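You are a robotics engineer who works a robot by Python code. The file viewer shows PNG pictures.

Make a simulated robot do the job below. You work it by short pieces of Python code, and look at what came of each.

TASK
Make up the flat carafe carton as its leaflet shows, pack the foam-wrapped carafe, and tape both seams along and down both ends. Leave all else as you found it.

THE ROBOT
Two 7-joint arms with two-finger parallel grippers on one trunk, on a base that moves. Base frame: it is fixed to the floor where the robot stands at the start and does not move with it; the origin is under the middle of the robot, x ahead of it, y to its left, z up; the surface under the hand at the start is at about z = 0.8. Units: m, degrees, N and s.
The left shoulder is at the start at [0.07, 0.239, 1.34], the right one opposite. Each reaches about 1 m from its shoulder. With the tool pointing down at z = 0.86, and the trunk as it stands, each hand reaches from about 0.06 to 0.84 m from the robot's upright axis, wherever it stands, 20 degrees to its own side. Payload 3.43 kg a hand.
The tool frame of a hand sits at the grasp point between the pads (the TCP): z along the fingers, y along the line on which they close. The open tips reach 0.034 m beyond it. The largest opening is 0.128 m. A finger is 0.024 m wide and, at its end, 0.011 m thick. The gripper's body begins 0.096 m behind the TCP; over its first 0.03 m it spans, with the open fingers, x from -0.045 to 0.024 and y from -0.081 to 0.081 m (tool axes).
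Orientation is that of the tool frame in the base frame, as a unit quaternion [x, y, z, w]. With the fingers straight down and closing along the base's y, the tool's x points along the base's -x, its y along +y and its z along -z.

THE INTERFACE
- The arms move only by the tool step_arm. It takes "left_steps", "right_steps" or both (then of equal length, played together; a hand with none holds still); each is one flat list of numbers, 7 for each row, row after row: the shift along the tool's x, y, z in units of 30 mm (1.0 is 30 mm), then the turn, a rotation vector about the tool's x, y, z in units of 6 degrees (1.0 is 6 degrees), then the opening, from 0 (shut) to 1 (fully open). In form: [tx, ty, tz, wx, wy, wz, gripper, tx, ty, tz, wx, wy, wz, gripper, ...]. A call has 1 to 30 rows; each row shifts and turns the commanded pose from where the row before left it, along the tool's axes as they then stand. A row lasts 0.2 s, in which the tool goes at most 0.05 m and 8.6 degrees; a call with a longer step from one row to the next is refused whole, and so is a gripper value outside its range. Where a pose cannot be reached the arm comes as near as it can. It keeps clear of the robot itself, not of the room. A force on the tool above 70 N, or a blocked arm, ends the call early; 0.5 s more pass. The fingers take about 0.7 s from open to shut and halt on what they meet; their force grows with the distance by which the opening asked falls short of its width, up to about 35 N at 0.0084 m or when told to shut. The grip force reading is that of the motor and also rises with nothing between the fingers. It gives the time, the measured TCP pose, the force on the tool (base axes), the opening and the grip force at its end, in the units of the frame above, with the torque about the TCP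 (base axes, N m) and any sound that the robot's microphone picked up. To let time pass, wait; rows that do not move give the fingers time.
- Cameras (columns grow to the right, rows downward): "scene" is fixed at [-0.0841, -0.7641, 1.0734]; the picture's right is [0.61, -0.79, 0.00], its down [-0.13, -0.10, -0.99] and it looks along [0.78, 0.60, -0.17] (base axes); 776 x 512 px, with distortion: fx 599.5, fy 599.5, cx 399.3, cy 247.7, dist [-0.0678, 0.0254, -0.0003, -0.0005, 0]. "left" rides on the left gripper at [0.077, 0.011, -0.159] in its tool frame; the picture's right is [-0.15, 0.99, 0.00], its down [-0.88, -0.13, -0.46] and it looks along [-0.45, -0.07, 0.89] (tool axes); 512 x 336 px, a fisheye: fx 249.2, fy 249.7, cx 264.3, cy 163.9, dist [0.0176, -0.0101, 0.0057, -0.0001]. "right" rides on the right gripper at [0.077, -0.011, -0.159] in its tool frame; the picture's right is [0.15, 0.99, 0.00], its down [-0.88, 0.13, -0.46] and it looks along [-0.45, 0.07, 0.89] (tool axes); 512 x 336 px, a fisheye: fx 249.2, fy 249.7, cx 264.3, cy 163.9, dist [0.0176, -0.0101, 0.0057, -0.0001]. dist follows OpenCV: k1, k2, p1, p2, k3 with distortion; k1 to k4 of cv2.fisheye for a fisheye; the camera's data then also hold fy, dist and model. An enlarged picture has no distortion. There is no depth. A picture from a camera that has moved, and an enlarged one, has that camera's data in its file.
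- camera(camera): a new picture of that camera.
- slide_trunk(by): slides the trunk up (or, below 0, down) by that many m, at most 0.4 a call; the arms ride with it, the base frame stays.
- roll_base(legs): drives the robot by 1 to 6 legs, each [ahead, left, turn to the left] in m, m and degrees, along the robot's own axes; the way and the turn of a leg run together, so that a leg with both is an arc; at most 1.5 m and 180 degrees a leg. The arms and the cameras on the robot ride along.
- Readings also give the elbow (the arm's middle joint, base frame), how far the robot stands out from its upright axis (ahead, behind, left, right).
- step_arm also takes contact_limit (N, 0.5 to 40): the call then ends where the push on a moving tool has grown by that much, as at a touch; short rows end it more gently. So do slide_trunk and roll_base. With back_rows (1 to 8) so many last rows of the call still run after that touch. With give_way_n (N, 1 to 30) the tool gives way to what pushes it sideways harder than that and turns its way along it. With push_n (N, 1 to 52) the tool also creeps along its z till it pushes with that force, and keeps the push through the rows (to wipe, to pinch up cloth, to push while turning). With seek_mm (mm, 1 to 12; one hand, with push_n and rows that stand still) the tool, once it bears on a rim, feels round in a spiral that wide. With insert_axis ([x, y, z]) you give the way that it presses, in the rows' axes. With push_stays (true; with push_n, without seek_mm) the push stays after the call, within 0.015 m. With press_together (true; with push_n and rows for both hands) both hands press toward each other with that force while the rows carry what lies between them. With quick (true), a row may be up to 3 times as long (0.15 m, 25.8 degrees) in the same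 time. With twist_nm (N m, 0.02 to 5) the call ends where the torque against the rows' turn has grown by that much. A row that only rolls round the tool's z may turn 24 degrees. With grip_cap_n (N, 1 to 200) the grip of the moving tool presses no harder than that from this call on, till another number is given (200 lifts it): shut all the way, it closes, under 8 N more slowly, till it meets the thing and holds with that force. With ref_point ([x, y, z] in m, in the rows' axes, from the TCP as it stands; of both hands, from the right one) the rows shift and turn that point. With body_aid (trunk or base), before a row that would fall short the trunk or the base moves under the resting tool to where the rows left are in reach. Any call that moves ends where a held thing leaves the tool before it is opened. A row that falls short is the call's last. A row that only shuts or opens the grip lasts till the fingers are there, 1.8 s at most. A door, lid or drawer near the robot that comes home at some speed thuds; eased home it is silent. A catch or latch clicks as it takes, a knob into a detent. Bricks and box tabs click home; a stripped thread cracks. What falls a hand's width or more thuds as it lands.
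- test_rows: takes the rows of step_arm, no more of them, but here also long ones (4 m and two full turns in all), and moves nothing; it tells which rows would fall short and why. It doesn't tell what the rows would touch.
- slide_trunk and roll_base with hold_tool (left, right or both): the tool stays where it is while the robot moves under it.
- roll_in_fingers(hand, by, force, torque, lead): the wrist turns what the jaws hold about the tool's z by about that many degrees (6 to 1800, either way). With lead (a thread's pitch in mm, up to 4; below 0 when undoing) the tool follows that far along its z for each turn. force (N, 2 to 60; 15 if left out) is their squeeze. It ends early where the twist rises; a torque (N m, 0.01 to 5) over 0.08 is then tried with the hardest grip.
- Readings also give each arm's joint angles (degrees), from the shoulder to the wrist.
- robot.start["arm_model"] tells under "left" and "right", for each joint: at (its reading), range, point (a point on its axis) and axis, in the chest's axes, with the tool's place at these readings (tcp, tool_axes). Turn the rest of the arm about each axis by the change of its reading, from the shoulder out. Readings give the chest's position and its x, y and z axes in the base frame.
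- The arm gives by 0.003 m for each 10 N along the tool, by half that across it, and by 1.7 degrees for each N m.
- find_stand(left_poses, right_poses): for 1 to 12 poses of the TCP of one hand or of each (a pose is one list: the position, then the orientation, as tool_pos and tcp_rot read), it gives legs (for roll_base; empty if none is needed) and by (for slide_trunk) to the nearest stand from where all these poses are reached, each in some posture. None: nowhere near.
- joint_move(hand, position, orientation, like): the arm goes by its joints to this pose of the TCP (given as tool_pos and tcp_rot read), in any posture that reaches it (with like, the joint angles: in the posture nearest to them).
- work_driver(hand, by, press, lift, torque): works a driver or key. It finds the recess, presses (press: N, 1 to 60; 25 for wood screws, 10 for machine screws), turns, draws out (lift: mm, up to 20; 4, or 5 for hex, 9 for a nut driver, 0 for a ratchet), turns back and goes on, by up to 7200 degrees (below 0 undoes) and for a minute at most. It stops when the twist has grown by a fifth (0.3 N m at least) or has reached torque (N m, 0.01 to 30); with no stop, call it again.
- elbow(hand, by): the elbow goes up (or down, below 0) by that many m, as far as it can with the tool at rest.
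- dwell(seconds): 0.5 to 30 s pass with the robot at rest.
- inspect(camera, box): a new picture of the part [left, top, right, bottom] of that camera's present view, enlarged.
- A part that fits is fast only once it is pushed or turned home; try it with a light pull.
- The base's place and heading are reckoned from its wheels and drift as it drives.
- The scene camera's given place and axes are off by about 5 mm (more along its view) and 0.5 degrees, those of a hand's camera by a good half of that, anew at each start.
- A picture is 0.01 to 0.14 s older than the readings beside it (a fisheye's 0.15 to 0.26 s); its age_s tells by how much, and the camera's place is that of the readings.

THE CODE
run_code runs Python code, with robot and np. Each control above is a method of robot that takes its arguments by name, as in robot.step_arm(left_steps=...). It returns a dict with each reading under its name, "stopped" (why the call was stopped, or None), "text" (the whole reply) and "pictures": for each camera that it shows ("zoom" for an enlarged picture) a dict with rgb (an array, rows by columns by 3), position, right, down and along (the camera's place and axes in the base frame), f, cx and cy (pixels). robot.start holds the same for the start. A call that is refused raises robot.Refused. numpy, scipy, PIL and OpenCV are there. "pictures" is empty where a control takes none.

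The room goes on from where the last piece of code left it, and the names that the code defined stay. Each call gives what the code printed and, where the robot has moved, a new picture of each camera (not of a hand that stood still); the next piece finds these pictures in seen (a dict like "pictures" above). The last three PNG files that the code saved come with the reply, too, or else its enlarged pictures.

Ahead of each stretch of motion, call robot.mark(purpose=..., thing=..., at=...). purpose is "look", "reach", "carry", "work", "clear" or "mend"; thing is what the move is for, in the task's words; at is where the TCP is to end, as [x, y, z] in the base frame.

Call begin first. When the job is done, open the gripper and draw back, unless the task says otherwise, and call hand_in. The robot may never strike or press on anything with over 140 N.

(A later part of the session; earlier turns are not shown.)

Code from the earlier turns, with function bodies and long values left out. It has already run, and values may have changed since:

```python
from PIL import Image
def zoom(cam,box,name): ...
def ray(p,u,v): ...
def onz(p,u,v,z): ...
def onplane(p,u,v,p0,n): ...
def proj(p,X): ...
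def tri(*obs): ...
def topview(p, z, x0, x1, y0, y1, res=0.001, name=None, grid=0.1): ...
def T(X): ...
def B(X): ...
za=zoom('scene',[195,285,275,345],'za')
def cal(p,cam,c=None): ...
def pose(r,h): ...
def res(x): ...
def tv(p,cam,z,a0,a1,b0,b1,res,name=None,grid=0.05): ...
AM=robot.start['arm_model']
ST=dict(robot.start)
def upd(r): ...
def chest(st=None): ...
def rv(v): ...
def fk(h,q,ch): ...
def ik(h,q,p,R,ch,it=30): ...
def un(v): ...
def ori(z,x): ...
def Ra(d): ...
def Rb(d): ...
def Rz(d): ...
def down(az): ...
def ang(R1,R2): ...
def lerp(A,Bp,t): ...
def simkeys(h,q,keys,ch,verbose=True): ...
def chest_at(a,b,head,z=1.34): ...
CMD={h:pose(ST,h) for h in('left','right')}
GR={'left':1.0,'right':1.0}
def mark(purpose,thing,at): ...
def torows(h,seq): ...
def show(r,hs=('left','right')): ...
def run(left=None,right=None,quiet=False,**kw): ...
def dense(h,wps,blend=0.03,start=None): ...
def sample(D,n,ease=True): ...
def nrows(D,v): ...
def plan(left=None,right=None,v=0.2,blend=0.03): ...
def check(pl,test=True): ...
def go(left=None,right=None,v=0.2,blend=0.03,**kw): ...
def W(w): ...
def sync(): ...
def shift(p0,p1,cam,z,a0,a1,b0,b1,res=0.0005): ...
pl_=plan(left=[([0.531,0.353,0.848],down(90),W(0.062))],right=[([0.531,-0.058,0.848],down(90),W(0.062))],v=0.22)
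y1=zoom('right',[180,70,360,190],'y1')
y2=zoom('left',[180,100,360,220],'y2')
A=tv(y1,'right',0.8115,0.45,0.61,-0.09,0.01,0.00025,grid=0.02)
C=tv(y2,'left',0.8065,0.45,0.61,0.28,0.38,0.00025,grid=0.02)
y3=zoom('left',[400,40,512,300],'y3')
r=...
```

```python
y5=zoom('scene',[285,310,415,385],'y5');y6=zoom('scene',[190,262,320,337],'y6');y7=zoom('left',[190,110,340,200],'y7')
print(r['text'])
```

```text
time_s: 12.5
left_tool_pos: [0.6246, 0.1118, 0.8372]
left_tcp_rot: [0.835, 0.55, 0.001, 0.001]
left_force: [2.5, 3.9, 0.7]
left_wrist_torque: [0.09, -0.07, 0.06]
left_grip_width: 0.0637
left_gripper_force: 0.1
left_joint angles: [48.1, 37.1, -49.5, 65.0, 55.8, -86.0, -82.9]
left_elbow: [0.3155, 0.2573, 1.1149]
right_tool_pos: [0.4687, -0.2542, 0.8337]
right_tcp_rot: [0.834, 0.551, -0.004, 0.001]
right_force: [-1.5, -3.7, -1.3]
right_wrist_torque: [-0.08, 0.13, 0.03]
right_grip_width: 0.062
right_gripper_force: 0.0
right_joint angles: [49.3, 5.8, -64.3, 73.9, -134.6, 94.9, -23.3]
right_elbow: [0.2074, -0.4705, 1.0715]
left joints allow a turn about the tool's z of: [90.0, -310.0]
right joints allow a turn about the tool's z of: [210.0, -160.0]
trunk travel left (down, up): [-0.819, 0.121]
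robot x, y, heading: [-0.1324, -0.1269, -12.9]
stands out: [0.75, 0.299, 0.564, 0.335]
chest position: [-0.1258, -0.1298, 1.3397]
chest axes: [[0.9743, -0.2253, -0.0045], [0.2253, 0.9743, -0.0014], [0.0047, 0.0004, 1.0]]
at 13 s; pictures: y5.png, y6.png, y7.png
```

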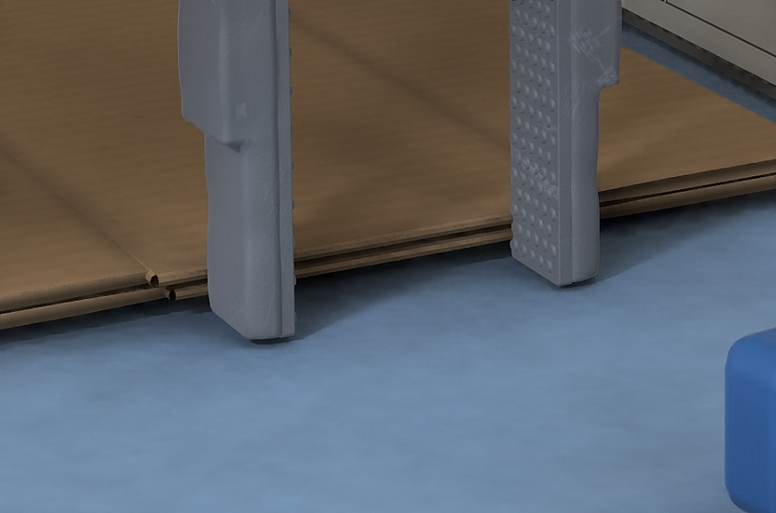

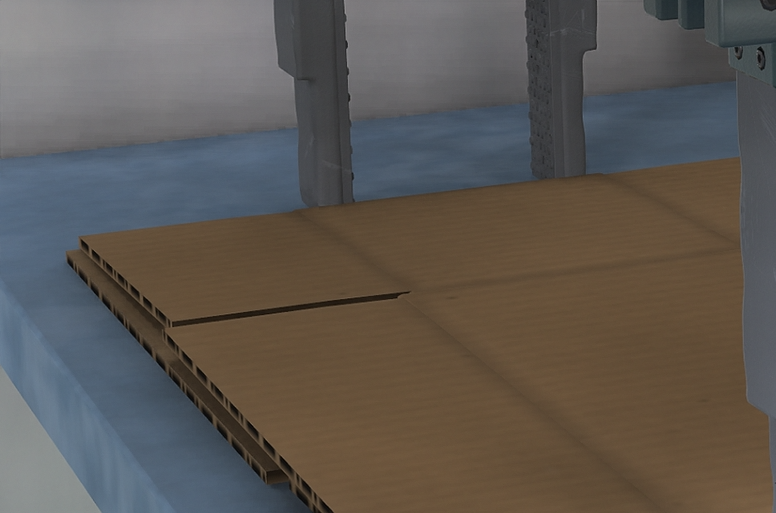

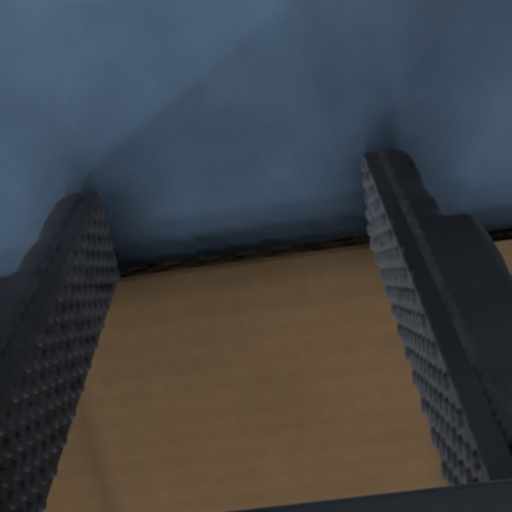

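```python
mark('work','flat carafe carton',[0.531,-0.0485,0.86])
r=go(left=[([0.531,0.3435,0.8335],down(90)),([0.531,0.340,0.8335],down(90))],right=[([0.531,-0.0485,0.860],down(90))],v=0.022,blend=0.002,contact_limit=14)
y5=zoom('scene',[190,260,450,380],'y5')
```

```text
t 14.6 stopped: None
  left p [0.5316 0.346  0.8369] z [ 0.003  0.008 -1.   ] x [0.003 1.    0.008] F [1.3 9.2 2.7] M [ 0.3  -0.01 -0.04] w 0.0637 gf 0.0
      q [48.0, 37.0, -49.7, 65.5, 55.3, -86.1, -82.3] elb [0.196 0.357 1.118] cmd-err [0.6 6.  3.4] 0.5
  right p [ 0.53   -0.0513  0.8601] z [-0.002 -0.011 -1.   ] x [ 0.002  1.    -0.011] F [ 0.6 -7.7  0.4] M [-0.21  0.08 -0.01] w 0.062 gf 0.2
      q [49.9, 6.1, -62.6, 76.8, -134.5, 98.4, -22.4] elb [ 0.375 -0.355  1.074] cmd-err [-1.  -2.8  0.1] 0.6
  > left joints allow a turn about the tool's z of: [90.0, -310.0]
  > right joints allow a turn about the tool's z of: [210.0, -160.0]
at 15 s; pictures: scene, right, y5.png
```

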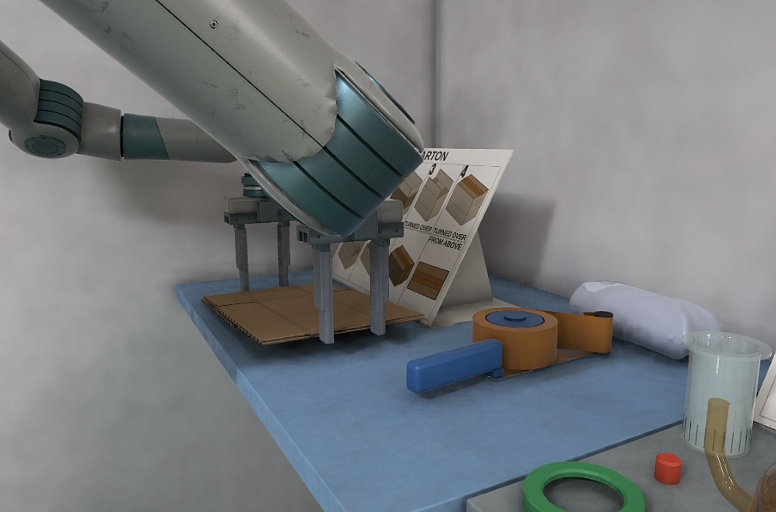

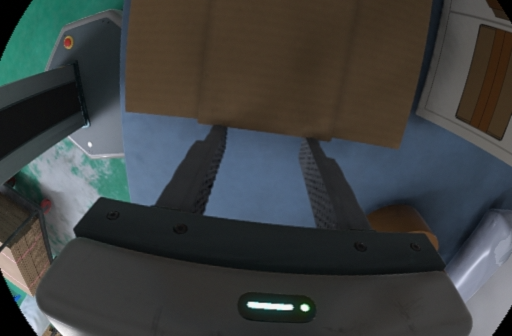

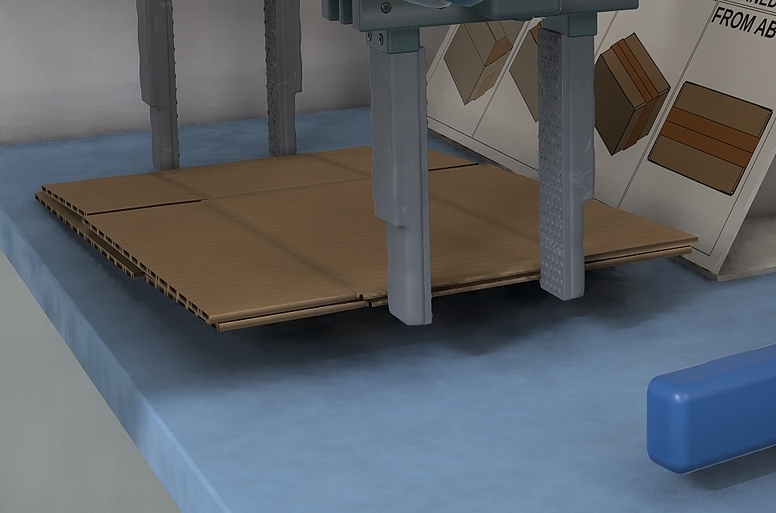

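```python
za2=zoom('scene',[195,285,275,345],'za2')
zb2=zoom('scene',[235,310,335,360],'zb2')
Image.fromarray(za['rgb']).save('za_old.png')
```

```text
at 15 s; pictures: za2.png, zb2.png, za_old.png
```

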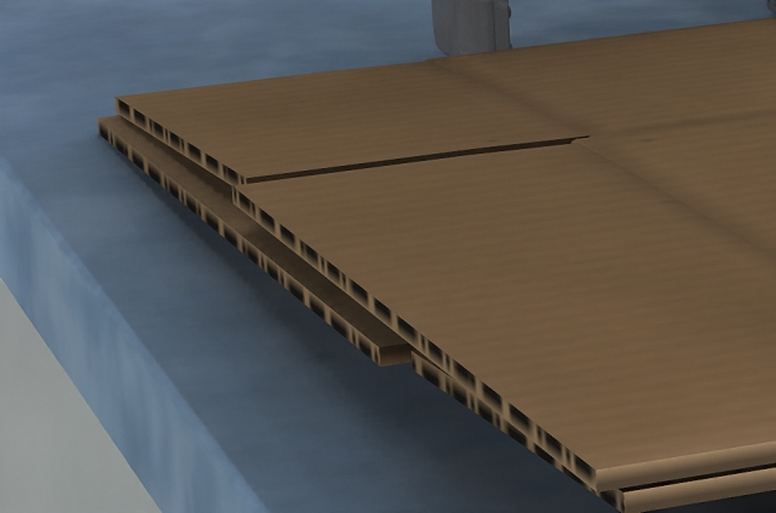

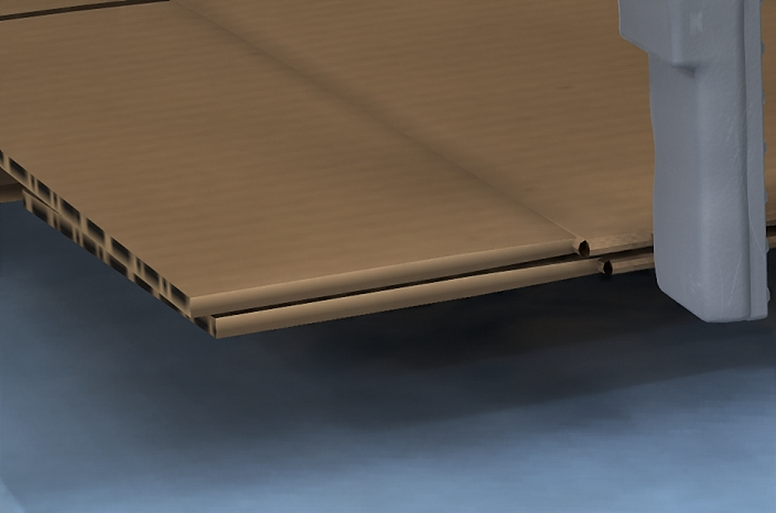

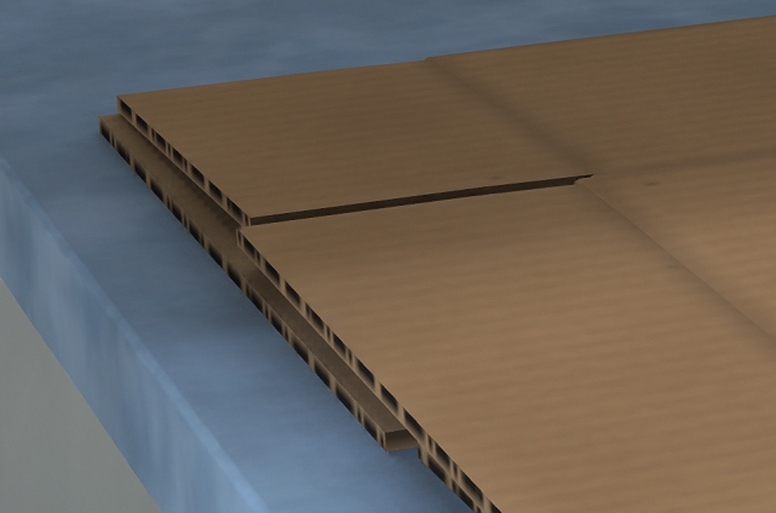

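```python
mark('carry','flat carafe carton',[0.491,-0.0485,0.837])
r=go(left=[([0.491,0.341,0.8345],None)],right=[([0.50,-0.0485,0.848],None),([0.491,-0.0495,0.8365],None)],v=0.05,blend=0.006)
RH=Rb(-65)@down(90)
def hooktcp(tip,w,R=RH): return np.array(tip)-R@[0,-w/2,0.034]
pl_=plan(left=[([0.491,0.353,0.836],None),([0.491,0.353,0.856],None),([0.491,0.307,0.856],None),([0.491,0.307,0.846],None)],
         right=[([0.491,-0.060,0.8365],None),([0.475,-0.062,0.872],Rb(-8)@down(90)),(hooktcp([0.345,0.04,0.83],0.014),RH,W(0.014)),(hooktcp([0.358,0.060,0.805],0.014),RH)],v=0.16,blend=0.008)
check(pl_)
```

```text
t 16.4 stopped: None
  left p [0.4925 0.3446 0.8366] z [ 0.005  0.011 -1.   ] x [0.003 1.    0.011] F [0.2 8.2 0. ] M [ 0.33 -0.08 -0.03] w 0.0634 gf 0.1
      q [43.4, 41.8, -48.6, 75.3, 56.0, -86.9, -78.3] elb [0.151 0.382 1.107] cmd-err [1.5 3.6 2.1] 0.7
  right p [ 0.49   -0.0522  0.8362] z [-0.003 -0.015 -1.   ] x [ 0.004  1.    -0.015] F [ 0.4 -9.2  0.1] M [-0.27 -0.03 -0.03] w 0.062 gf 0.7
      q [46.3, 7.1, -64.8, 82.1, -136.2, 98.4, -18.3] elb [ 0.358 -0.361  1.054] cmd-err [-1.  -2.7 -0.3] 0.9
  > left joints allow a turn about the tool's z of: [100.0, -320.0]
  > right joints allow a turn about the tool's z of: [210.0, -170.0]
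left 15 rows; end q [ 43  40 -49  79  55 -89 -74] elbow [0.161 0.376 1.105] max b 0.389 min z 1.105 err 0.000 min|q6| 87
right 15 rows; end q [  55  -23 -135   83 -164  112   50] elbow [ 0.308 -0.153  1.104] max b -0.151 min z 1.034 err 0.005 min|q6| 98
right hand would fall short: row 13 (row 13: the arm would meet the robot's body; short by 0.011 m and 3.0 degrees; the last pose is in reach with the trunk moved by -0.55 m; with body_aid the robot looks for a place from which the rows are in reach)
at 16 s; pictures: scene, right, left
```

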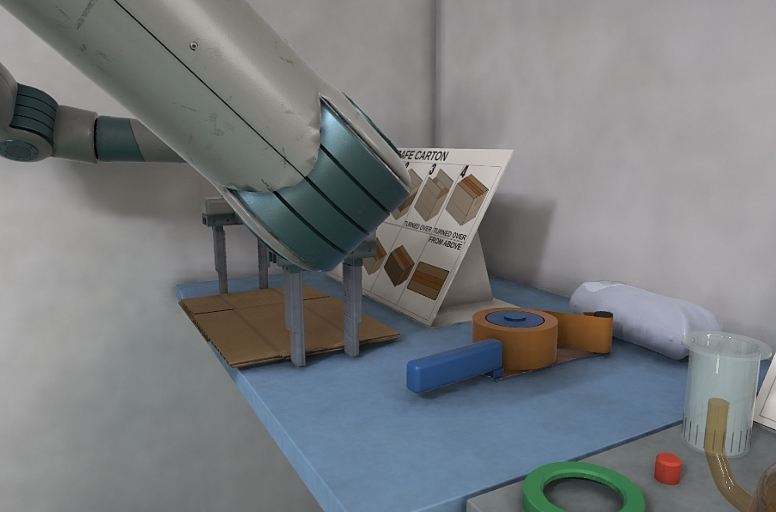

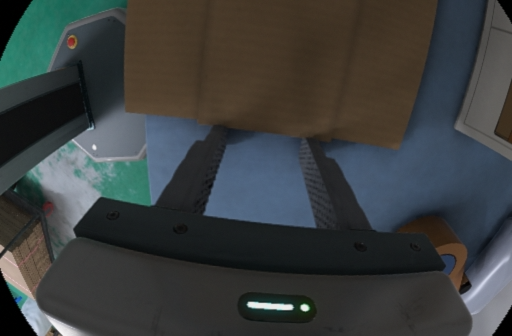

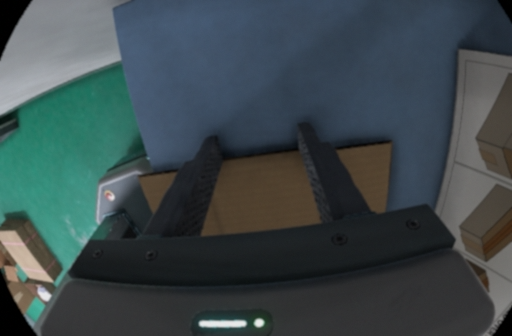

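```python
DB=-0.09
RG=Rb(-60)@down(90); nG=RG[:,1]; RGy=rv(nG*np.radians(25))@RG
pl_=plan(right=[([0.491,-0.060+DB,0.8365],None),([0.475,-0.062+DB,0.872],Rb(-8)@down(90)),(hooktcp([0.345,0.03+DB,0.83],0.014),RH,W(0.014)),(hooktcp([0.358,0.055+DB,0.805],0.014),RH),
 (hooktcp([0.376,0.055+DB,0.805],0.014),RH),(hooktcp([0.41,0.17+DB,0.824],0.014,RGy),RGy),(hooktcp([0.41,0.17+DB,0.95],0.014,RGy),RGy),([0.45,0.085+DB,0.93],Rb(-90)@down(90)),([0.495,-0.09,0.96],down(0))],v=0.16,blend=0.008)
check(pl_)
q=np.array(ST['right_joint angles'])
for p,R,g in pl_['right']:
    q,e=ik('right',q,p,R,chest());print(np.round(p,3),np.round(q),np.round(fk('right',q,chest())[2][3],2),round(e,3))
```

```text
right 56 rows; end q [  74   18  -91   96 -106   86   88] elbow [ 0.454 -0.424  1.229] max b -0.142 min z 1.027 err 0.030 min|q6| 86
right hand would fall short: row 9, 12, 13, 18, 19, 20 (row 9: joint 2, 3, 6 at its end (1 is at the shoulder); short by 0.008 m and 2.0 degrees; another posture of the arm reaches the last pose; with body_aid the robot looks for a place from which the rows are in reach)
[ 0.491 -0.065  0.836] [  46.    9.  -64.   83. -136.   97.  -19.] [ 0.36 -0.38  1.05] 0.0
[ 0.491 -0.096  0.836] [  45.   13.  -64.   87. -135.   98.  -20.] [ 0.36 -0.41  1.05] 0.0
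[ 0.491 -0.127  0.836] [  44.   17.  -63.   91. -134.   98.  -20.] [ 0.35 -0.43  1.05] 0.0
[ 0.488 -0.15   0.843] [  43.   20.  -62.   95. -135.   98.  -20.] [ 0.35 -0.46  1.05] 0.0
[ 0.477 -0.152  0.867] [  43.   22.  -64.  103. -139.  101.  -15.] [ 0.35 -0.47  1.05] 0.0
[ 0.463 -0.145  0.87 ] [  41.   21.  -66.  108. -145.  101.  -11.] [ 0.34 -0.47  1.04] 0.0
[ 0.448 -0.136  0.868] [  40.   21.  -70.  112. -152.  102.   -7.] [ 0.33 -0.47  1.04] 0.0
[ 0.432 -0.127  0.866] [  39.   20.  -73.  114. -160.  103.   -4.] [ 0.32 -0.46  1.03] 0.0
[ 0.417 -0.118  0.864] [  47.   20.  -89.  116. -161.  101.   10.] [ 0.36 -0.45  1.06] 0.0
[ 0.402 -0.109  0.862] [  56.   16. -104.  117. -161.  101.   24.] [ 0.39 -0.42  1.1 ] 0.0
[ 0.387 -0.101  0.86 ] [  63.   10. -117.  117. -160.  103.   38.] [ 0.42 -0.37  1.13] 0.0
[ 0.371 -0.092  0.858] [  66.    3. -126.  116. -159.  106.   49.] [ 0.42 -0.32  1.15] 0.0
[ 0.356 -0.083  0.856] [  64.   -1. -129.  114. -163.  112.   51.] [ 0.4  -0.29  1.13] 0.0
[ 0.341 -0.074  0.854] [  70.  -14. -142.  112. -151.  112.   69.] [ 0.39 -0.2   1.18] 0.0
[ 0.326 -0.065  0.852] [  69.  -21. -147.  108. -148.  115.   75.] [ 0.36 -0.16  1.17] 0.001
[ 0.322 -0.051  0.842] [  66.  -22. -147.  104. -149.  115.   73.] [ 0.35 -0.16  1.16] 0.01
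[ 0.337 -0.035  0.826] [  64.  -21. -147.   98. -153.  114.   69.] [ 0.35 -0.16  1.14] 0.0
[ 0.353 -0.022  0.828] [  66.  -21. -147.   98. -155.  110.   68.] [ 0.36 -0.17  1.16] 0.0
[ 0.361 -0.001  0.832] [  68.  -21. -147.   99. -159.  106.   67.] [ 0.36 -0.17  1.17] 0.0
[0.37  0.021 0.837] [  70.  -20. -147.   99. -163.  101.   67.] [ 0.37 -0.17  1.18] 0.0
[0.378 0.043 0.841] [  73.  -21. -147.   99. -164.   96.   67.] [ 0.37 -0.16  1.2 ] 0.008
[0.386 0.063 0.847] [  76.  -22. -147.   99. -164.   90.   68.] [ 0.38 -0.15  1.22] 0.017
[0.387 0.066 0.875] [  80.  -23. -147.  103. -164.   91.   70.] [ 0.38 -0.15  1.25] 0.01
[0.387 0.066 0.906] [  84.  -23. -147.  107. -164.   92.   72.] [ 0.39 -0.14  1.27] 0.001
[0.387 0.066 0.937] [  88.  -22. -144.  111. -162.   93.   72.] [ 0.39 -0.15  1.3 ] 0.0
[0.387 0.065 0.967] [  91.  -22. -141.  115. -160.   93.   71.] [ 0.39 -0.15  1.33] 0.0
[0.395 0.057 0.966] [  90.  -23. -142.  113. -159.   98.   71.] [ 0.39 -0.14  1.32] 0.0
[0.403 0.047 0.961] [  87.  -23. -143.  111. -159.  103.   69.] [ 0.39 -0.14  1.3 ] 0.0
[0.412 0.037 0.955] [  84.  -23. -144.  107. -159.  108.   68.] [ 0.39 -0.14  1.27] 0.0
[0.421 0.027 0.949] [  81.  -23. -145.  104. -159.  112.   67.] [ 0.38 -0.15  1.25] 0.0
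[0.43  0.017 0.943] [  78.  -23. -147.  100. -159.  115.   66.] [ 0.38 -0.15  1.24] 0.001
[0.439 0.007 0.937] [  77.  -23. -147.   96. -158.  115.   65.] [ 0.37 -0.15  1.23] 0.015
[ 0.448 -0.003  0.931] [  75.  -22. -147.   92. -158.  115.   63.] [ 0.37 -0.15  1.21] 0.03
[ 0.452 -0.008  0.931] [  76.  -23. -147.   91. -153.  115.   67.] [ 0.37 -0.15  1.22] 0.025
[ 0.454 -0.012  0.932] [  77.  -23. -147.   92. -149.  115.   72.] [ 0.37 -0.15  1.23] 0.015
[ 0.456 -0.016  0.934] [  78.  -23. -145.   93. -145.  115.   76.] [ 0.38 -0.15  1.23] 0.006
[ 0.458 -0.02   0.935] [  78.  -22. -142.   93. -143.  115.   77.] [ 0.38 -0.15  1.24] 0.0
[ 0.46  -0.024  0.937] [  79.  -20. -139.   94. -141.  114.   79.] [ 0.39 -0.16  1.24] 0.0
[ 0.462 -0.027  0.938] [  79.  -18. -135.   95. -139.  113.   80.] [ 0.4  -0.17  1.24] 0.0
[ 0.464 -0.031  0.939] [  80.  -16. -132.   95. -138.  112.   81.] [ 0.41 -0.19  1.25] 0.0
[ 0.466 -0.035  0.941] [  80.  -13. -128.   96. -136.  110.   82.] [ 0.41 -0.2   1.25] 0.0
[ 0.468 -0.039  0.942] [  80.  -11. -125.   96. -134.  109.   83.] [ 0.42 -0.21  1.25] 0.0
[ 0.47  -0.043  0.943] [  80.   -9. -122.   97. -132.  107.   84.] [ 0.43 -0.23  1.25] 0.0
[ 0.472 -0.047  0.945] [  80.   -7. -119.   97. -130.  106.   85.] [ 0.43 -0.24  1.26] 0.0
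[ 0.474 -0.051  0.946] [  80.   -4. -116.   98. -128.  104.   86.] [ 0.44 -0.26  1.26] 0.0
[ 0.476 -0.055  0.948] [  80.   -2. -113.   98. -126.  103.   86.] [ 0.45 -0.27  1.26] 0.0
[ 0.478 -0.059  0.949] [  80.    0. -110.   98. -124.  101.   87.] [ 0.45 -0.29  1.26] 0.0
[ 0.48  -0.063  0.95 ] [  79.    3. -108.   98. -122.   99.   87.] [ 0.45 -0.31  1.25] 0.0
[ 0.483 -0.066  0.952] [  79.    5. -105.   98. -120.   97.   88.] [ 0.46 -0.32  1.25] 0.0
[ 0.485 -0.07   0.953] [  78.    7. -103.   98. -118.   95.   88.] [ 0.46 -0.34  1.25] 0.0
[ 0.487 -0.074  0.954] [  78.   10. -100.   98. -116.   94.   88.] [ 0.46 -0.36  1.25] 0.0
[ 0.489 -0.078  0.956] [  77.   12.  -98.   98. -113.   92.   88.] [ 0.46 -0.38  1.24] 0.0
[ 0.491 -0.082  0.957] [  76.   14.  -95.   97. -111.   90.   88.] [ 0.46 -0.39  1.24] 0.0
[ 0.493 -0.086  0.959] [  75.   16.  -93.   97. -108.   88.   88.] [ 0.46 -0.41  1.23] 0.0
[ 0.494 -0.089  0.96 ] [  75.   18.  -91.   96. -106.   87.   88.] [ 0.45 -0.42  1.23] 0.0
[ 0.495 -0.09   0.96 ] [  74.   18.  -91.   96. -106.   86.   88.] [ 0.45 -0.42  1.23] 0.0
at 16 s; pictures: scene
```

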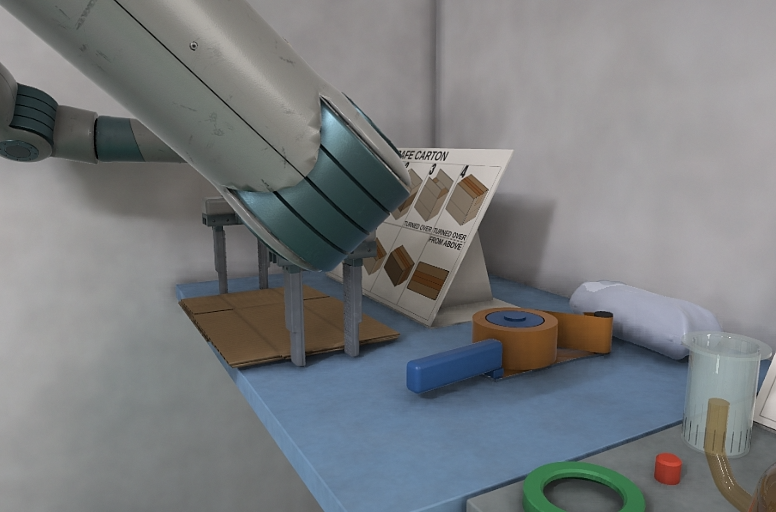

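```python
RH=Rb(-65)@down(-90); RG=Rb(-60)@down(-90); nG=-RG[:,1]; RGy=rv(nG*np.radians(25))@RG
def hooktcp(tip,w,R=None):
    R=RH if R is None else R
    return np.array(tip)-R@[0,w/2,0.034]
ch=chest()
def allik(h,p,R,ch,n=60,seed=0):
    rng=np.random.default_rng(seed);rg=np.array(AM[h]['range']);out=[]
    for i in range(n):
        q,e=ik(h,rg[:,0]+(0.15+0.7*rng.random(7))*(rg[:,1]-rg[:,0]),np.array(p),R,ch,80)
        if e<1e-3: out.append(np.r_[q,fk(h,q,ch)[2][3]*100])
    out=np.array(out);return out[np.argsort(out[:,0])] if len(out) else out
print(np.round(allik('right',hooktcp([0.33,-0.05,0.9],0.014),RH,ch)).astype(int))
q0=[5,10,-60,115,-20,-50,0]
KR=[('air',hooktcp([0.33,-0.05,0.9],0.014),RH),('hook',hooktcp([0.36,0.055+DB,0.805],0.014),RH),('grip',hooktcp([0.41,0.17+DB,0.824],0.014,RGy),RGy),('up',hooktcp([0.41,0.17+DB,0.95],0.014,RGy),RGy),('wall',[0.45,0.085+DB,0.93],Rb(-90)@down(-90)),('stand',[0.495,-0.09,0.96],down(180)),('gun',[0.62,-0.2,0.84],down(188)),
 ('gunup',[0.62,-0.2,1.0],down(188)),('tape0',[0.67,-0.025,1.11],ori([0,1,0],[0,0,1])),('tape1',[0.40,-0.025,1.18],ori([0,1,0],[0,0,1])),('tape2',[0.21,-0.025,1.0],Rb(-60)@ori([0,1,0],[0,0,1])),('gun',[0.62,-0.2,0.84],down(188)),
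 ('turn0',[0.495,-0.125,0.90],Ra(-20)@ori([0,1,0],[0,0,1])),('turn1',[0.495,-0.125,0.98],ori([0,1,0],[-1,0,0])),('turn2',[0.495,-0.125,0.90],Ra(-20)@ori([0,1,0],[0,0,-1]))]
q0,e=ik('right',q0,KR[0][1],KR[0][2],ch,100);print(q0,e)
simkeys('right',q0,KR,ch)
```

```text
[[ -35  -23  -40  115   99   44  139  -19  -24  101]
 [ -35  -23  -40  115   99   44  139  -19  -24  101]
 [ -33  -21  -42  115  -80  -47  -40  -18  -26  100]
 [ -33  -21  -42  115  -80  -48  -40  -18  -26  100]
 [ -32  -20  -42  115  -80  -48  -40  -18  -26   99]
 [ -31  -18  -43  115  -79  -51  -39  -17  -27   99]
 [ -29  -17  -45  115  -78  -54  -39  -16  -28   98]
 [ -29  -17  -45  115  -78  -54  -39  -16  -28   98]
 [ -28  -16  -46  115  -78  -55  -38  -15  -28   97]
 [ -27  -15  -47  115  -78  -57  -38  -15  -29   97]
 [ -27  -15  -47  115  -78  -57  -38  -15  -29   97]
 [ -27  -15  -47  115  -77  -57  -38  -14  -29   97]
 [ -26  -14  -48  115  -77  -58  -37  -14  -29   96]
 [ -23  -12  -50  115  -76  -63  -36  -12  -31   95]
 [ -22  -11  -51  115  -75  -64  -36  -11  -31   95]
 [ -22  -11  -52  115  -75  -65  -36  -11  -31   95]
 [ -21  -10  -52  115  -75  -66  -35  -11  -32   95]
 [ -21  -10  -52  115  105   66  145  -11  -32   95]
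 [ -18   -8  -55  115  -73  -70  -34   -9  -33   94]
 [ -16   -6  -57  115  -72  -73  -33   -7  -34   93]
 [ -15   -6  -58  115  -72  -75  -32   -6  -34   93]
 [ -15   -6  -59  115  -72  -75  -32   -6  -34   93]
 [ -11   -4  -62  115  -70  -80  -31   -3  -35   92]
 [  -2    0  -70  115  -65  -91  -26    3  -37   91]
 [   9    3  -81  115  -58 -104  -19   11  -37   92]]
[ -0.5264   0.9265 -71.9804 115.193  -64.1666 -93.1451 -25.0555] 7.5104264212440464e-06
r air       q [ -1   1 -72 115 -64 -93 -25] elb [ 0.04 -0.37  0.91] maxb -0.37 err 0.000
r hook      q [  2   1 -70  98 -62 -84 -11] elb [ 0.06 -0.37  0.91] maxb -0.37 err 0.000
r grip      q [ 13   3 -69  99 -40 -63 -14] elb [ 0.14 -0.37  0.93] maxb -0.37 err 0.000
r up        q [ 17   0 -67 115 -32 -79 -28] elb [ 0.17 -0.34  0.94] maxb -0.34 err 0.000
r wall      q [ 15   0 -71  90 -75 -82  -5] elb [ 0.16 -0.34  0.93] maxb -0.34 err 0.000
r stand     q [  25  -23   -8   97  -22 -115   15] elb [ 0.2  -0.19  1.  ] maxb -0.19 err 0.057
r gun       q [  36  -14   10   70  -18 -104   -2] elb [ 0.29 -0.25  1.02] maxb -0.19 err 0.043
r gunup     q [  46  -23   21   81  -36 -115  -16] elb [ 0.32 -0.18  1.09] maxb -0.18 err 0.031
r tape0     q [  92  -21  141   65  -44 -106   45] elb [ 0.42 -0.19  1.33] maxb -0.18 err 0.049
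r tape1     q [ 116  -23  147  122  -73 -115    8] elb [ 0.38 -0.18  1.49] maxb -0.17 err 0.153
r tape2     q [  84  -23  147  128  -77 -115  -91] elb [ 0.41 -0.17  1.27] maxb -0.17 err 0.198
r gun       q [  91  -23  147   67 -121  -42  -26] elb [ 0.41 -0.17  1.32] maxb -0.17 err 0.174
r turn0     q [  84  -20  147   92  -59 -101    9] elb [ 0.41 -0.19  1.27] maxb -0.17 err 0.016
r turn1     q [  86  -18  147   92  -60 -115  -80] elb [ 0.42 -0.21  1.28] maxb -0.18 err 0.029
r turn2     q [  82  -23  142   92  -56 -104 -169] elb [ 0.4  -0.18  1.26] maxb -0.18 err 0.023
at 16 s; pictures: none, as the robot has not moved
```

```python
PH=50
RH=Rb(-(90-PH))@down(90)
def hooktcp(tip,w,R=None):
    R=RH if R is None else R
    return np.array(tip)-R@[0,-w/2,0.034]
DB=-0.085
pl_=plan(right=[([0.491,-0.060+DB,0.8365],None),([0.475,-0.062+DB,0.872],Rb(-8)@down(90)),(hooktcp([0.355,0.03+DB,0.83],0.014),RH,W(0.014)),(hooktcp([0.358,0.055+DB,0.803],0.014),RH),
 (hooktcp([0.376,0.055+DB,0.805],0.014),RH),(hooktcp([0.425,0.16+DB,0.824],0.014),RH),(hooktcp([0.425,0.16+DB,0.95],0.014),RH)],v=0.16,blend=0.008)
check(pl_)
```

```text
right 22 rows; end q [  69   -9 -100  100 -147  108   27] elbow [ 0.407 -0.227  1.188] max b -0.227 min z 1.020 err 0.000 min|q6| 97
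every row is in reach
at 16 s; pictures: scene
```

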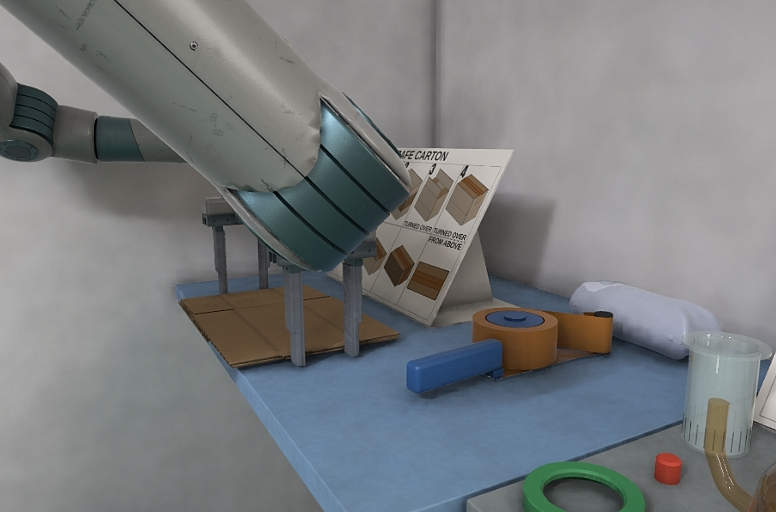

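```python
mark('carry','flat carafe carton',[0.491,-0.0495+DB,0.8365])
r=go(left=[([0.491,0.342+DB,0.8345],None)],right=[([0.491,-0.0505+DB,0.8365],None)],v=0.1,quiet=True)
print(r['stopped'])
mark('reach','flap of the carton',hooktcp([0.360,0.055+DB,0.804],0.03))
r=go(left=[([0.491,0.353+DB,0.836],None),([0.491,0.353+DB,0.858],None),([0.491,0.305+DB,0.858],None),([0.491,0.305+DB,0.845],None)],
   right=[([0.491,-0.060+DB,0.8365],None),([0.475,-0.062+DB,0.875],Rb(-8)@down(90)),(hooktcp([0.355,0.03+DB,0.83],0.03),RH,W(0.03)),(hooktcp([0.360,0.055+DB,0.804],0.03),RH)],v=0.14,blend=0.008)
```

```text
None
t 21.1 stopped: None
  left p [0.4915 0.2206 0.8467] z [ 0.002 -0.004 -1.   ] x [ 0.004  1.    -0.004] F [ 0.3 -0.2  0.7] M [-0.01  0.02  0.02] w 0.0637 gf 0.1
      q [42.5, 35.6, -50.9, 86.9, 52.7, -93.2, -63.5] elb [0.176 0.348 1.086] cmd-err [0.5 0.6 1.7] 0.4
  right p [ 0.349  -0.0298  0.8411] z [ 0.644 -0.008 -0.765] x [ 0.006  1.    -0.006] F [ 0.1 -0.6  0. ] M [-0.03  0.02 -0.03] w 0.0306 gf 0.1
      q [59.9, -1.7, -117.2, 108.5, -157.5, 105.6, 40.8] elb [ 0.391 -0.289  1.11 ] cmd-err [-0.6  0.2  1.4] 0.5
  > left joints allow a turn about the tool's z of: [120.0, -260.0]
  > right joints allow a turn about the tool's z of: [140.0, -240.0]
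at 21 s; pictures: scene, right, left
```

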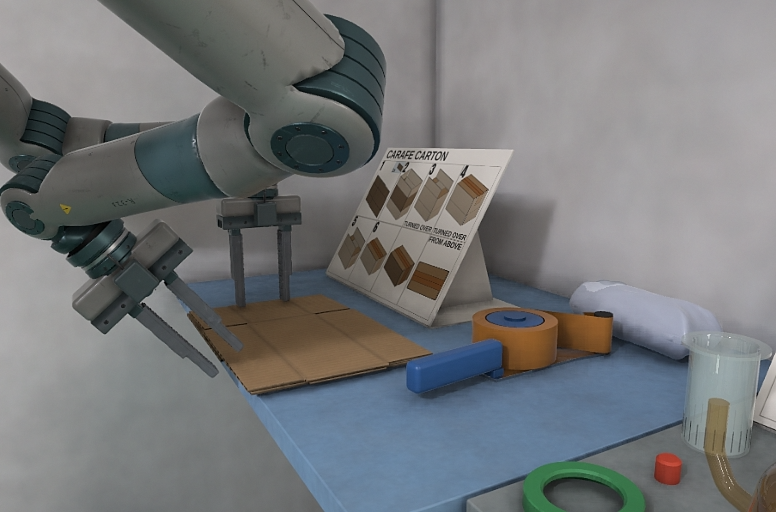

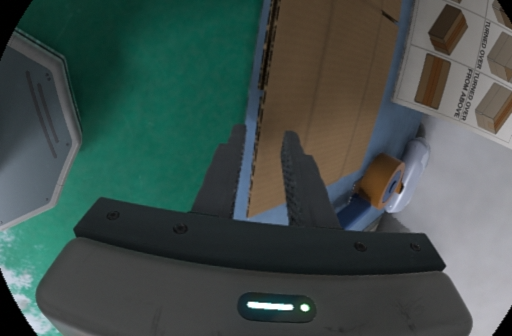

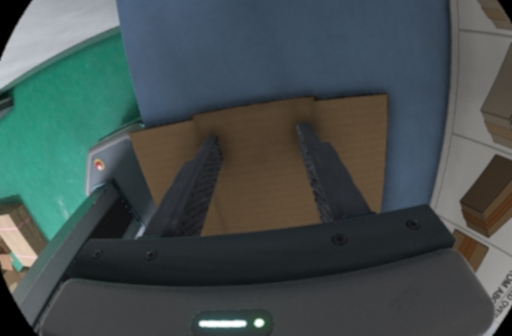

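```python
mark('work','flat carafe carton',[0.491,0.22,0.841])
r=run(left=[(CMD['left'][0]-[0,0,0.004],CMD['left'][1],GR['left'])]*4,push_n=18,push_stays=True)
y1=zoom('scene',[340,140,520,260],'y1')
y2=zoom('scene',[185,330,285,396],'y2')
y3=zoom('right',[210,70,310,170],'y3')
```

```text
t 22.1 stopped: None
  left p [0.4907 0.2206 0.8427] z [ 0.001 -0.01  -1.   ] x [ 0.004  1.    -0.01 ] F [-5.7  1.3 22.5] M [-0.22  0.16 -0.02] w 0.0633 gf 0.0
      q [42.4, 35.3, -50.9, 85.4, 52.9, -92.3, -64.5] elb [0.174 0.343 1.086] cmd-err [-0.3  0.6  1.7] 0.6
  > left joints allow a turn about the tool's z of: [110.0, -260.0]
at 22 s; pictures: scene, left, y1.png, y2.png, y3.png
```

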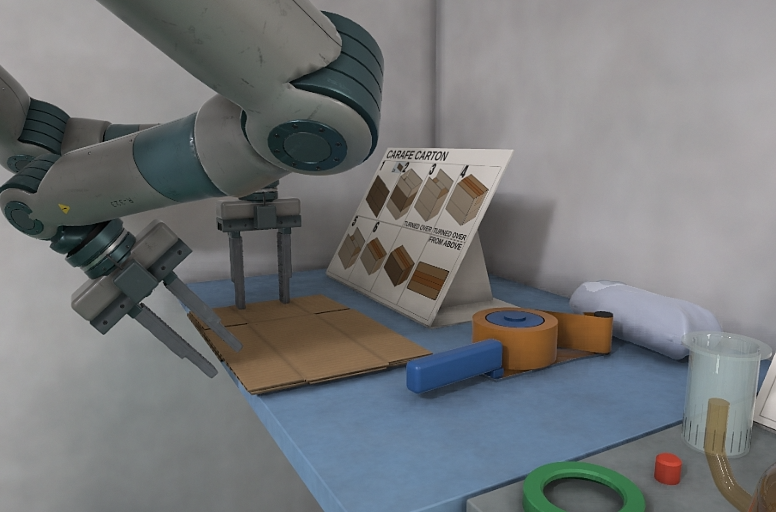

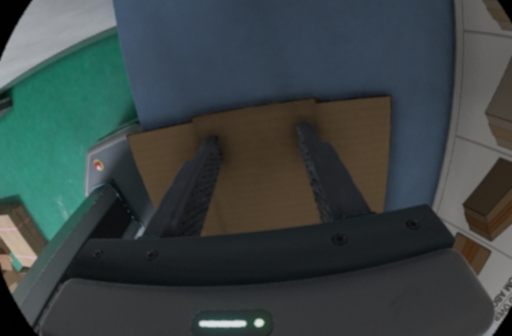

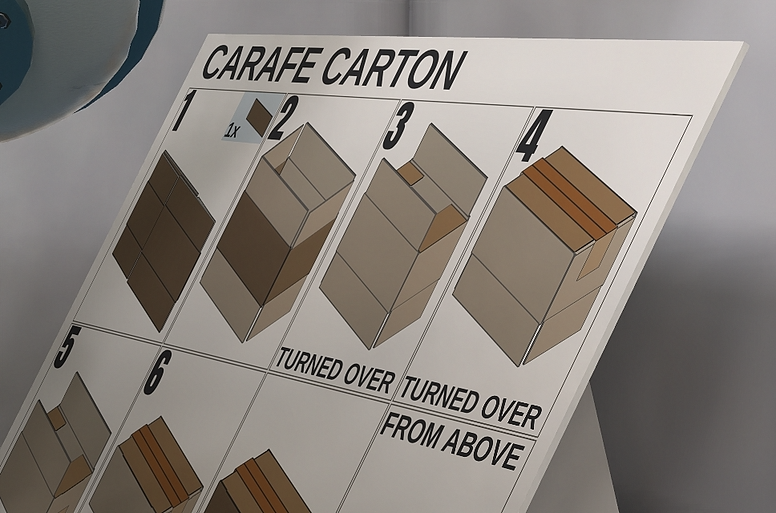

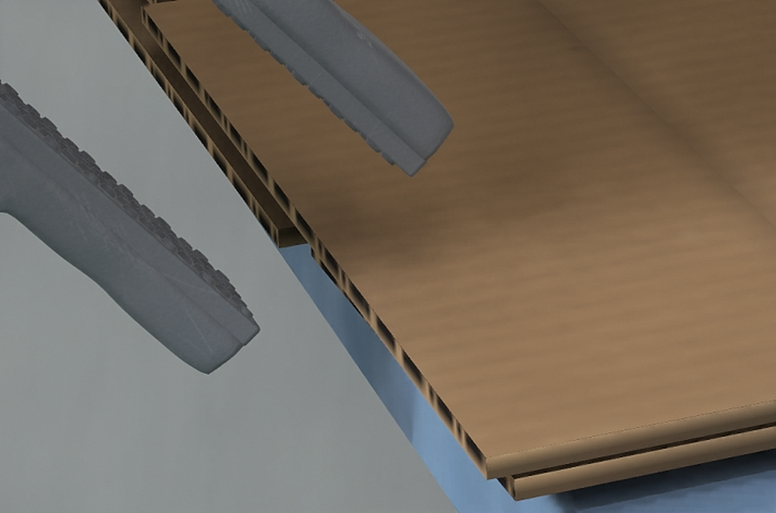

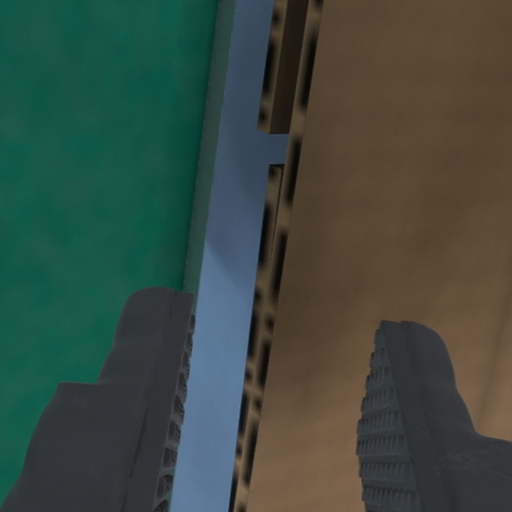

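```python
pr,Rr=pose(ST,'right');w=ST['right_grip_width']
tipR=pr+Rr@[-0.012,-w/2,0.034];tipL=pr+Rr@[0.012,-w/2,0.034]
cs=cal(y2,'scene');cr=cal(y3,'right')
ds=proj(cs,tipR)[0]-[260,328];dr=proj(cr,tipL)[0]-[193,294];print(tipR,tipL,ds,dr, proj(cs,pr+Rr@[-0.012,w/2,0.034])[0]-[412,177],proj(cr,pr+Rr@[0.012,w/2,0.034])[0]-[381,321])
def plane(c,p1,p2):
    o,d1=ray(c,*p1);_,d2=ray(c,*p2);return o,un(np.cross(d1,d2))
def line_at(P1,P2,b):
    return np.linalg.solve([P1[1],P2[1],[0,1,0]],[P1[1]@P1[0],P2[1]@P2[0],b])
A=lambda *x:np.array(x,float)
for b in(-0.03,-0.02,-0.1):
    print('top edge',line_at(plane(cs,A(143,5)+ds,A(486,458)+ds),plane(cr,A(324,0)+dr,A(248,511)+dr),b),'its underside',line_at(plane(cs,A(143,24)+ds,A(487,480)+ds),plane(cr,A(308,0)+dr,A(283,166)+dr),b),
      'bottom flap underside',line_at(plane(cs,A(312,256)+ds,A(515,501)+ds),plane(cr,A(269,166)+dr,A(231,511)+dr),b))
print(tri((cs,*(A(312,256)+ds)),(cr,*(A(269,166)+dr))),tri((cs,*(A(280,248)+ds)),(cr,*(A(257,129)+dr))))
```

```text
[ 0.3574 -0.0426  0.8052] [ 0.3575 -0.0186  0.8051] [-7.9558  7.3335] [ 3.9471 -8.1032] [-14.2518  11.174 ] [-1.8489 -8.8739]
top edge [ 0.3706 -0.03    0.8122] its underside [ 0.3716 -0.03    0.8068] bottom flap underside [ 0.3733 -0.03    0.8031]
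top edge [ 0.3707 -0.02    0.8119] its underside [ 0.3715 -0.02    0.8069] bottom flap underside [ 0.3736 -0.02    0.8022]
top edge [ 0.3696 -0.1     0.8139] its underside [ 0.3723 -0.1     0.8059] bottom flap underside [ 0.3711 -0.1     0.8092]
(array([0.3751, 0.0004, 0.7993]), [0.0001, 0.0001]) (array([0.3713, 0.0067, 0.7993]), [0.0001, 0.0001])
at 22 s; pictures: none, as the robot has not moved
```

```python
p0=CMD['right'][0].copy()
mark('reach','flap of the carton',p0+[0.017,0,0])
r=go(right=[(p0+[0.0172,0,0.0],None)],v=0.022,contact_limit=5)
pr,Rr=pose(ST,'right');w=ST['right_grip_width'];print(pr+Rr@[0,-w/2,0.034]);print(T(ST['left_force']))
y2=zoom('scene',[185,330,285,396],'y2')
y3=zoom('right',[210,90,310,190],'y3')
```

```text
t 23.9 stopped: None
  right p [ 0.3655 -0.03    0.8405] z [ 0.641 -0.006 -0.767] x [ 0.004  1.    -0.004] F [-1.9 -1.4 -1.3] M [0.03 0.07 0.02] w 0.0306 gf 1.3
      q [68.1, -5.0, -124.6, 107.0, -149.7, 98.2, 48.8] elb [ 0.408 -0.264  1.164] cmd-err [-1.4  0.   0.8] 0.4
  > right joints allow a turn about the tool's z of: [140.0, -240.0]
[ 0.3755 -0.0302  0.8046]
[-5.1555  1.3966 18.4   ]
at 24 s; pictures: scene, right, y2.png, y3.png
```

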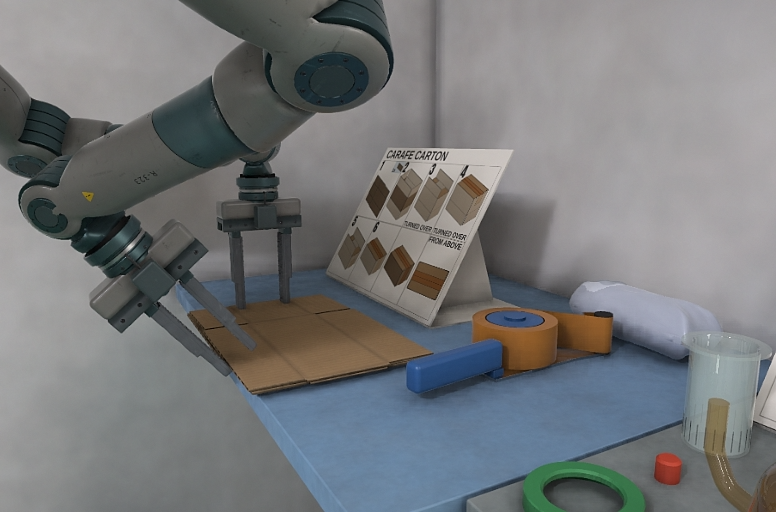

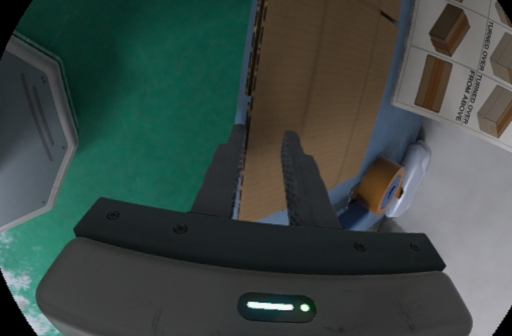

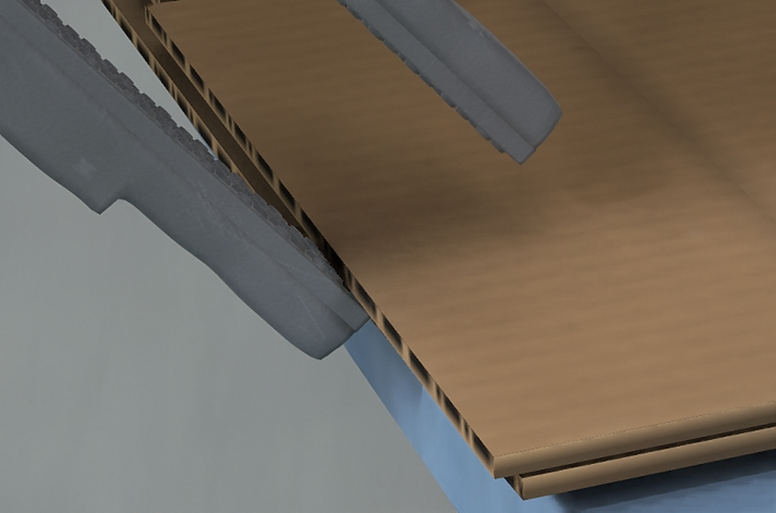

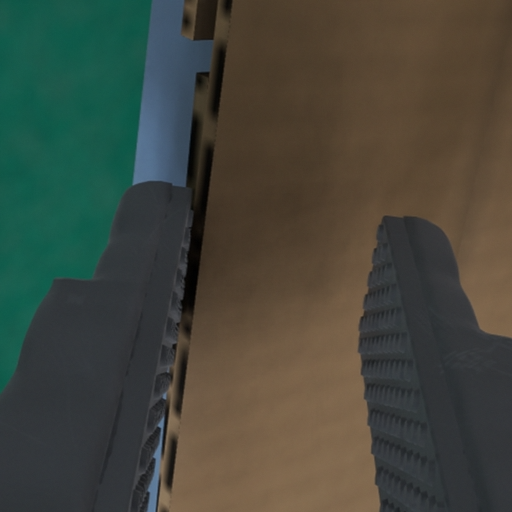

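```python
p0=CMD['right'][0].copy()
def arc(ph): ph=np.radians(ph);return 0.0635*np.array([1-np.cos(ph),0,np.sin(ph)])
mark('work','flap of the carton',p0+arc(20))
r=run(right=[(p0+arc(ph),RH,GR['right']) for ph in(3,7,11,15,18,20,20,20)],contact_limit=10)
pr,Rr=pose(ST,'right');w=ST['right_grip_width'];print(pr+Rr@[0,-w/2,0.034]);print(T(ST['left_force']),pose(ST,'left')[0])
y2=zoom('scene',[180,290,340,396],'y2')
y3=zoom('right',[200,70,320,190],'y3')
```

```text
t 25.6 stopped: None
  right p [ 0.3683 -0.0301  0.8622] z [ 0.641 -0.01  -0.768] x [ 0.006  1.    -0.008] F [-1.9 -1.5 -3.1] M [-0.08  0.09 -0.01] w 0.0309 gf 2.2
      q [70.0, -4.6, -122.9, 109.4, -147.9, 99.7, 48.3] elb [ 0.414 -0.267  1.178] cmd-err [-2.3 -0.1  0.8] 0.6
  > right joints allow a turn about the tool's z of: [140.0, -240.0]
[ 0.3783 -0.0304  0.8262]
[-1.9026  0.3874 18.6   ] [0.492  0.2204 0.844 ]
at 26 s; pictures: scene, right, y2.png, y3.png
```

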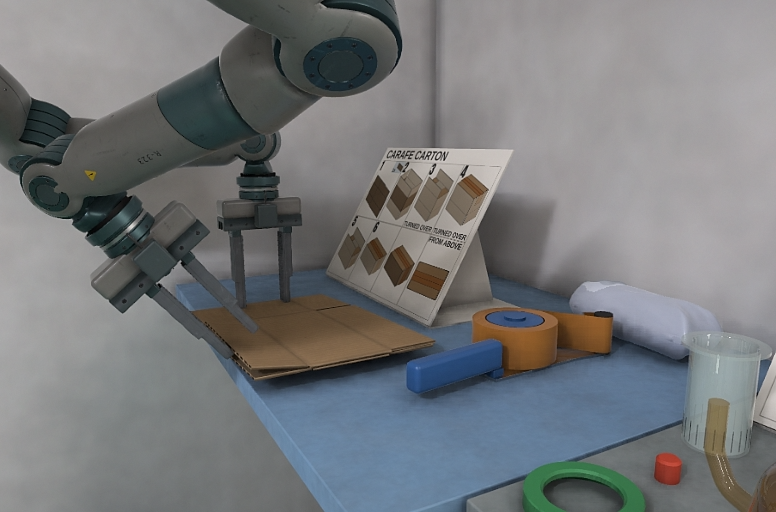

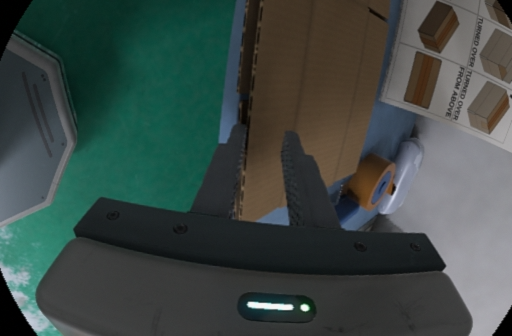

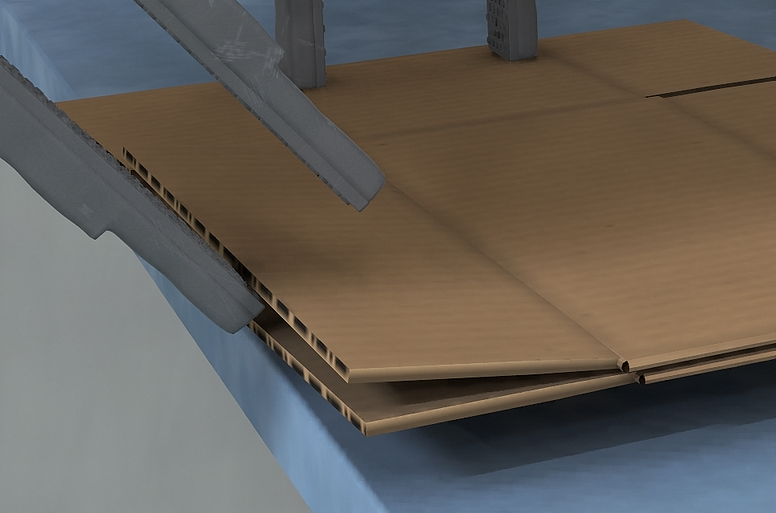

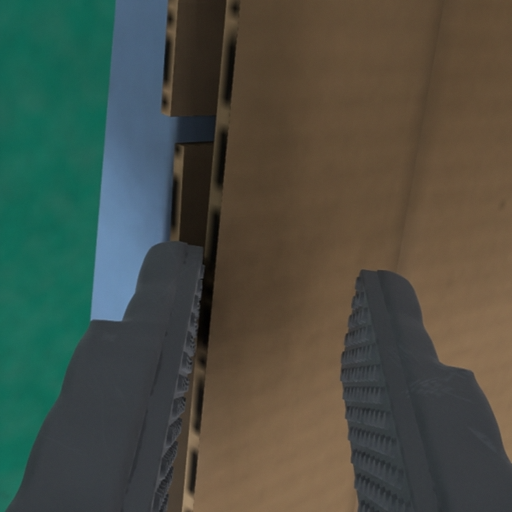

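```python
mark('work','flap of the carton',p0+arc(50))
CMD['left']=pose(ST,'left')
r=run(left=[(CMD['left'][0],CMD['left'][1],GR['left'])]*3,push_n=34,push_stays=True)
ax=RH[:,2]
r=run(right=[(p0+arc(ph)+ax*d,RH,GR['right']) for ph,d in((23,0.0005),(28,0.001),(33,0.002),(38,0.004),(43,0.006),(47,0.009),(50,0.012),(50,0.012),(50,0.012))],contact_limit=10)
pr,Rr=pose(ST,'right');w=ST['right_grip_width'];print(pr+Rr@[0,-w/2,0.034]);print(T(ST['left_force']),pose(ST,'left')[0])
y2=zoom('scene',[180,290,340,396],'y2')
y3=zoom('right',[180,30,340,190],'y3')
```

```text
t 26.5 stopped: None
  left p [0.4918 0.2199 0.8437] z [ 0.001 -0.013 -1.   ] x [-0.006  1.    -0.013] F [-5.1  2.2 32.7] M [-0.36  0.36  0.32] w 0.0637 gf 0.1
      q [42.5, 35.1, -50.7, 85.0, 53.0, -92.3, -64.1] elb [0.175 0.343 1.086] cmd-err [-0.3 -0.4 -0.3] 0.2
  > left joints allow a turn about the tool's z of: [110.0, -270.0]
t 28.6 stopped: None
  right p [ 0.3934 -0.0303  0.8787] z [ 0.635 -0.008 -0.772] x [ 0.     1.    -0.011] F [-6.9 -4.5 -3. ] M [-0.22  0.22  0.07] w 0.0313 gf 3.2
      q [72.7, -2.8, -121.1, 109.3, -146.0, 97.5, 45.5] elb [ 0.43  -0.279  1.195] cmd-err [-3.8 -0.3 -0.4] 0.8
  > right joints allow a turn about the tool's z of: [150.0, -240.0]
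[ 0.4029 -0.0307  0.8425]
[ 3.933   1.9954 32.9   ] [0.4957 0.2192 0.8422]
at 29 s; pictures: scene, right, y2.png, y3.png
```

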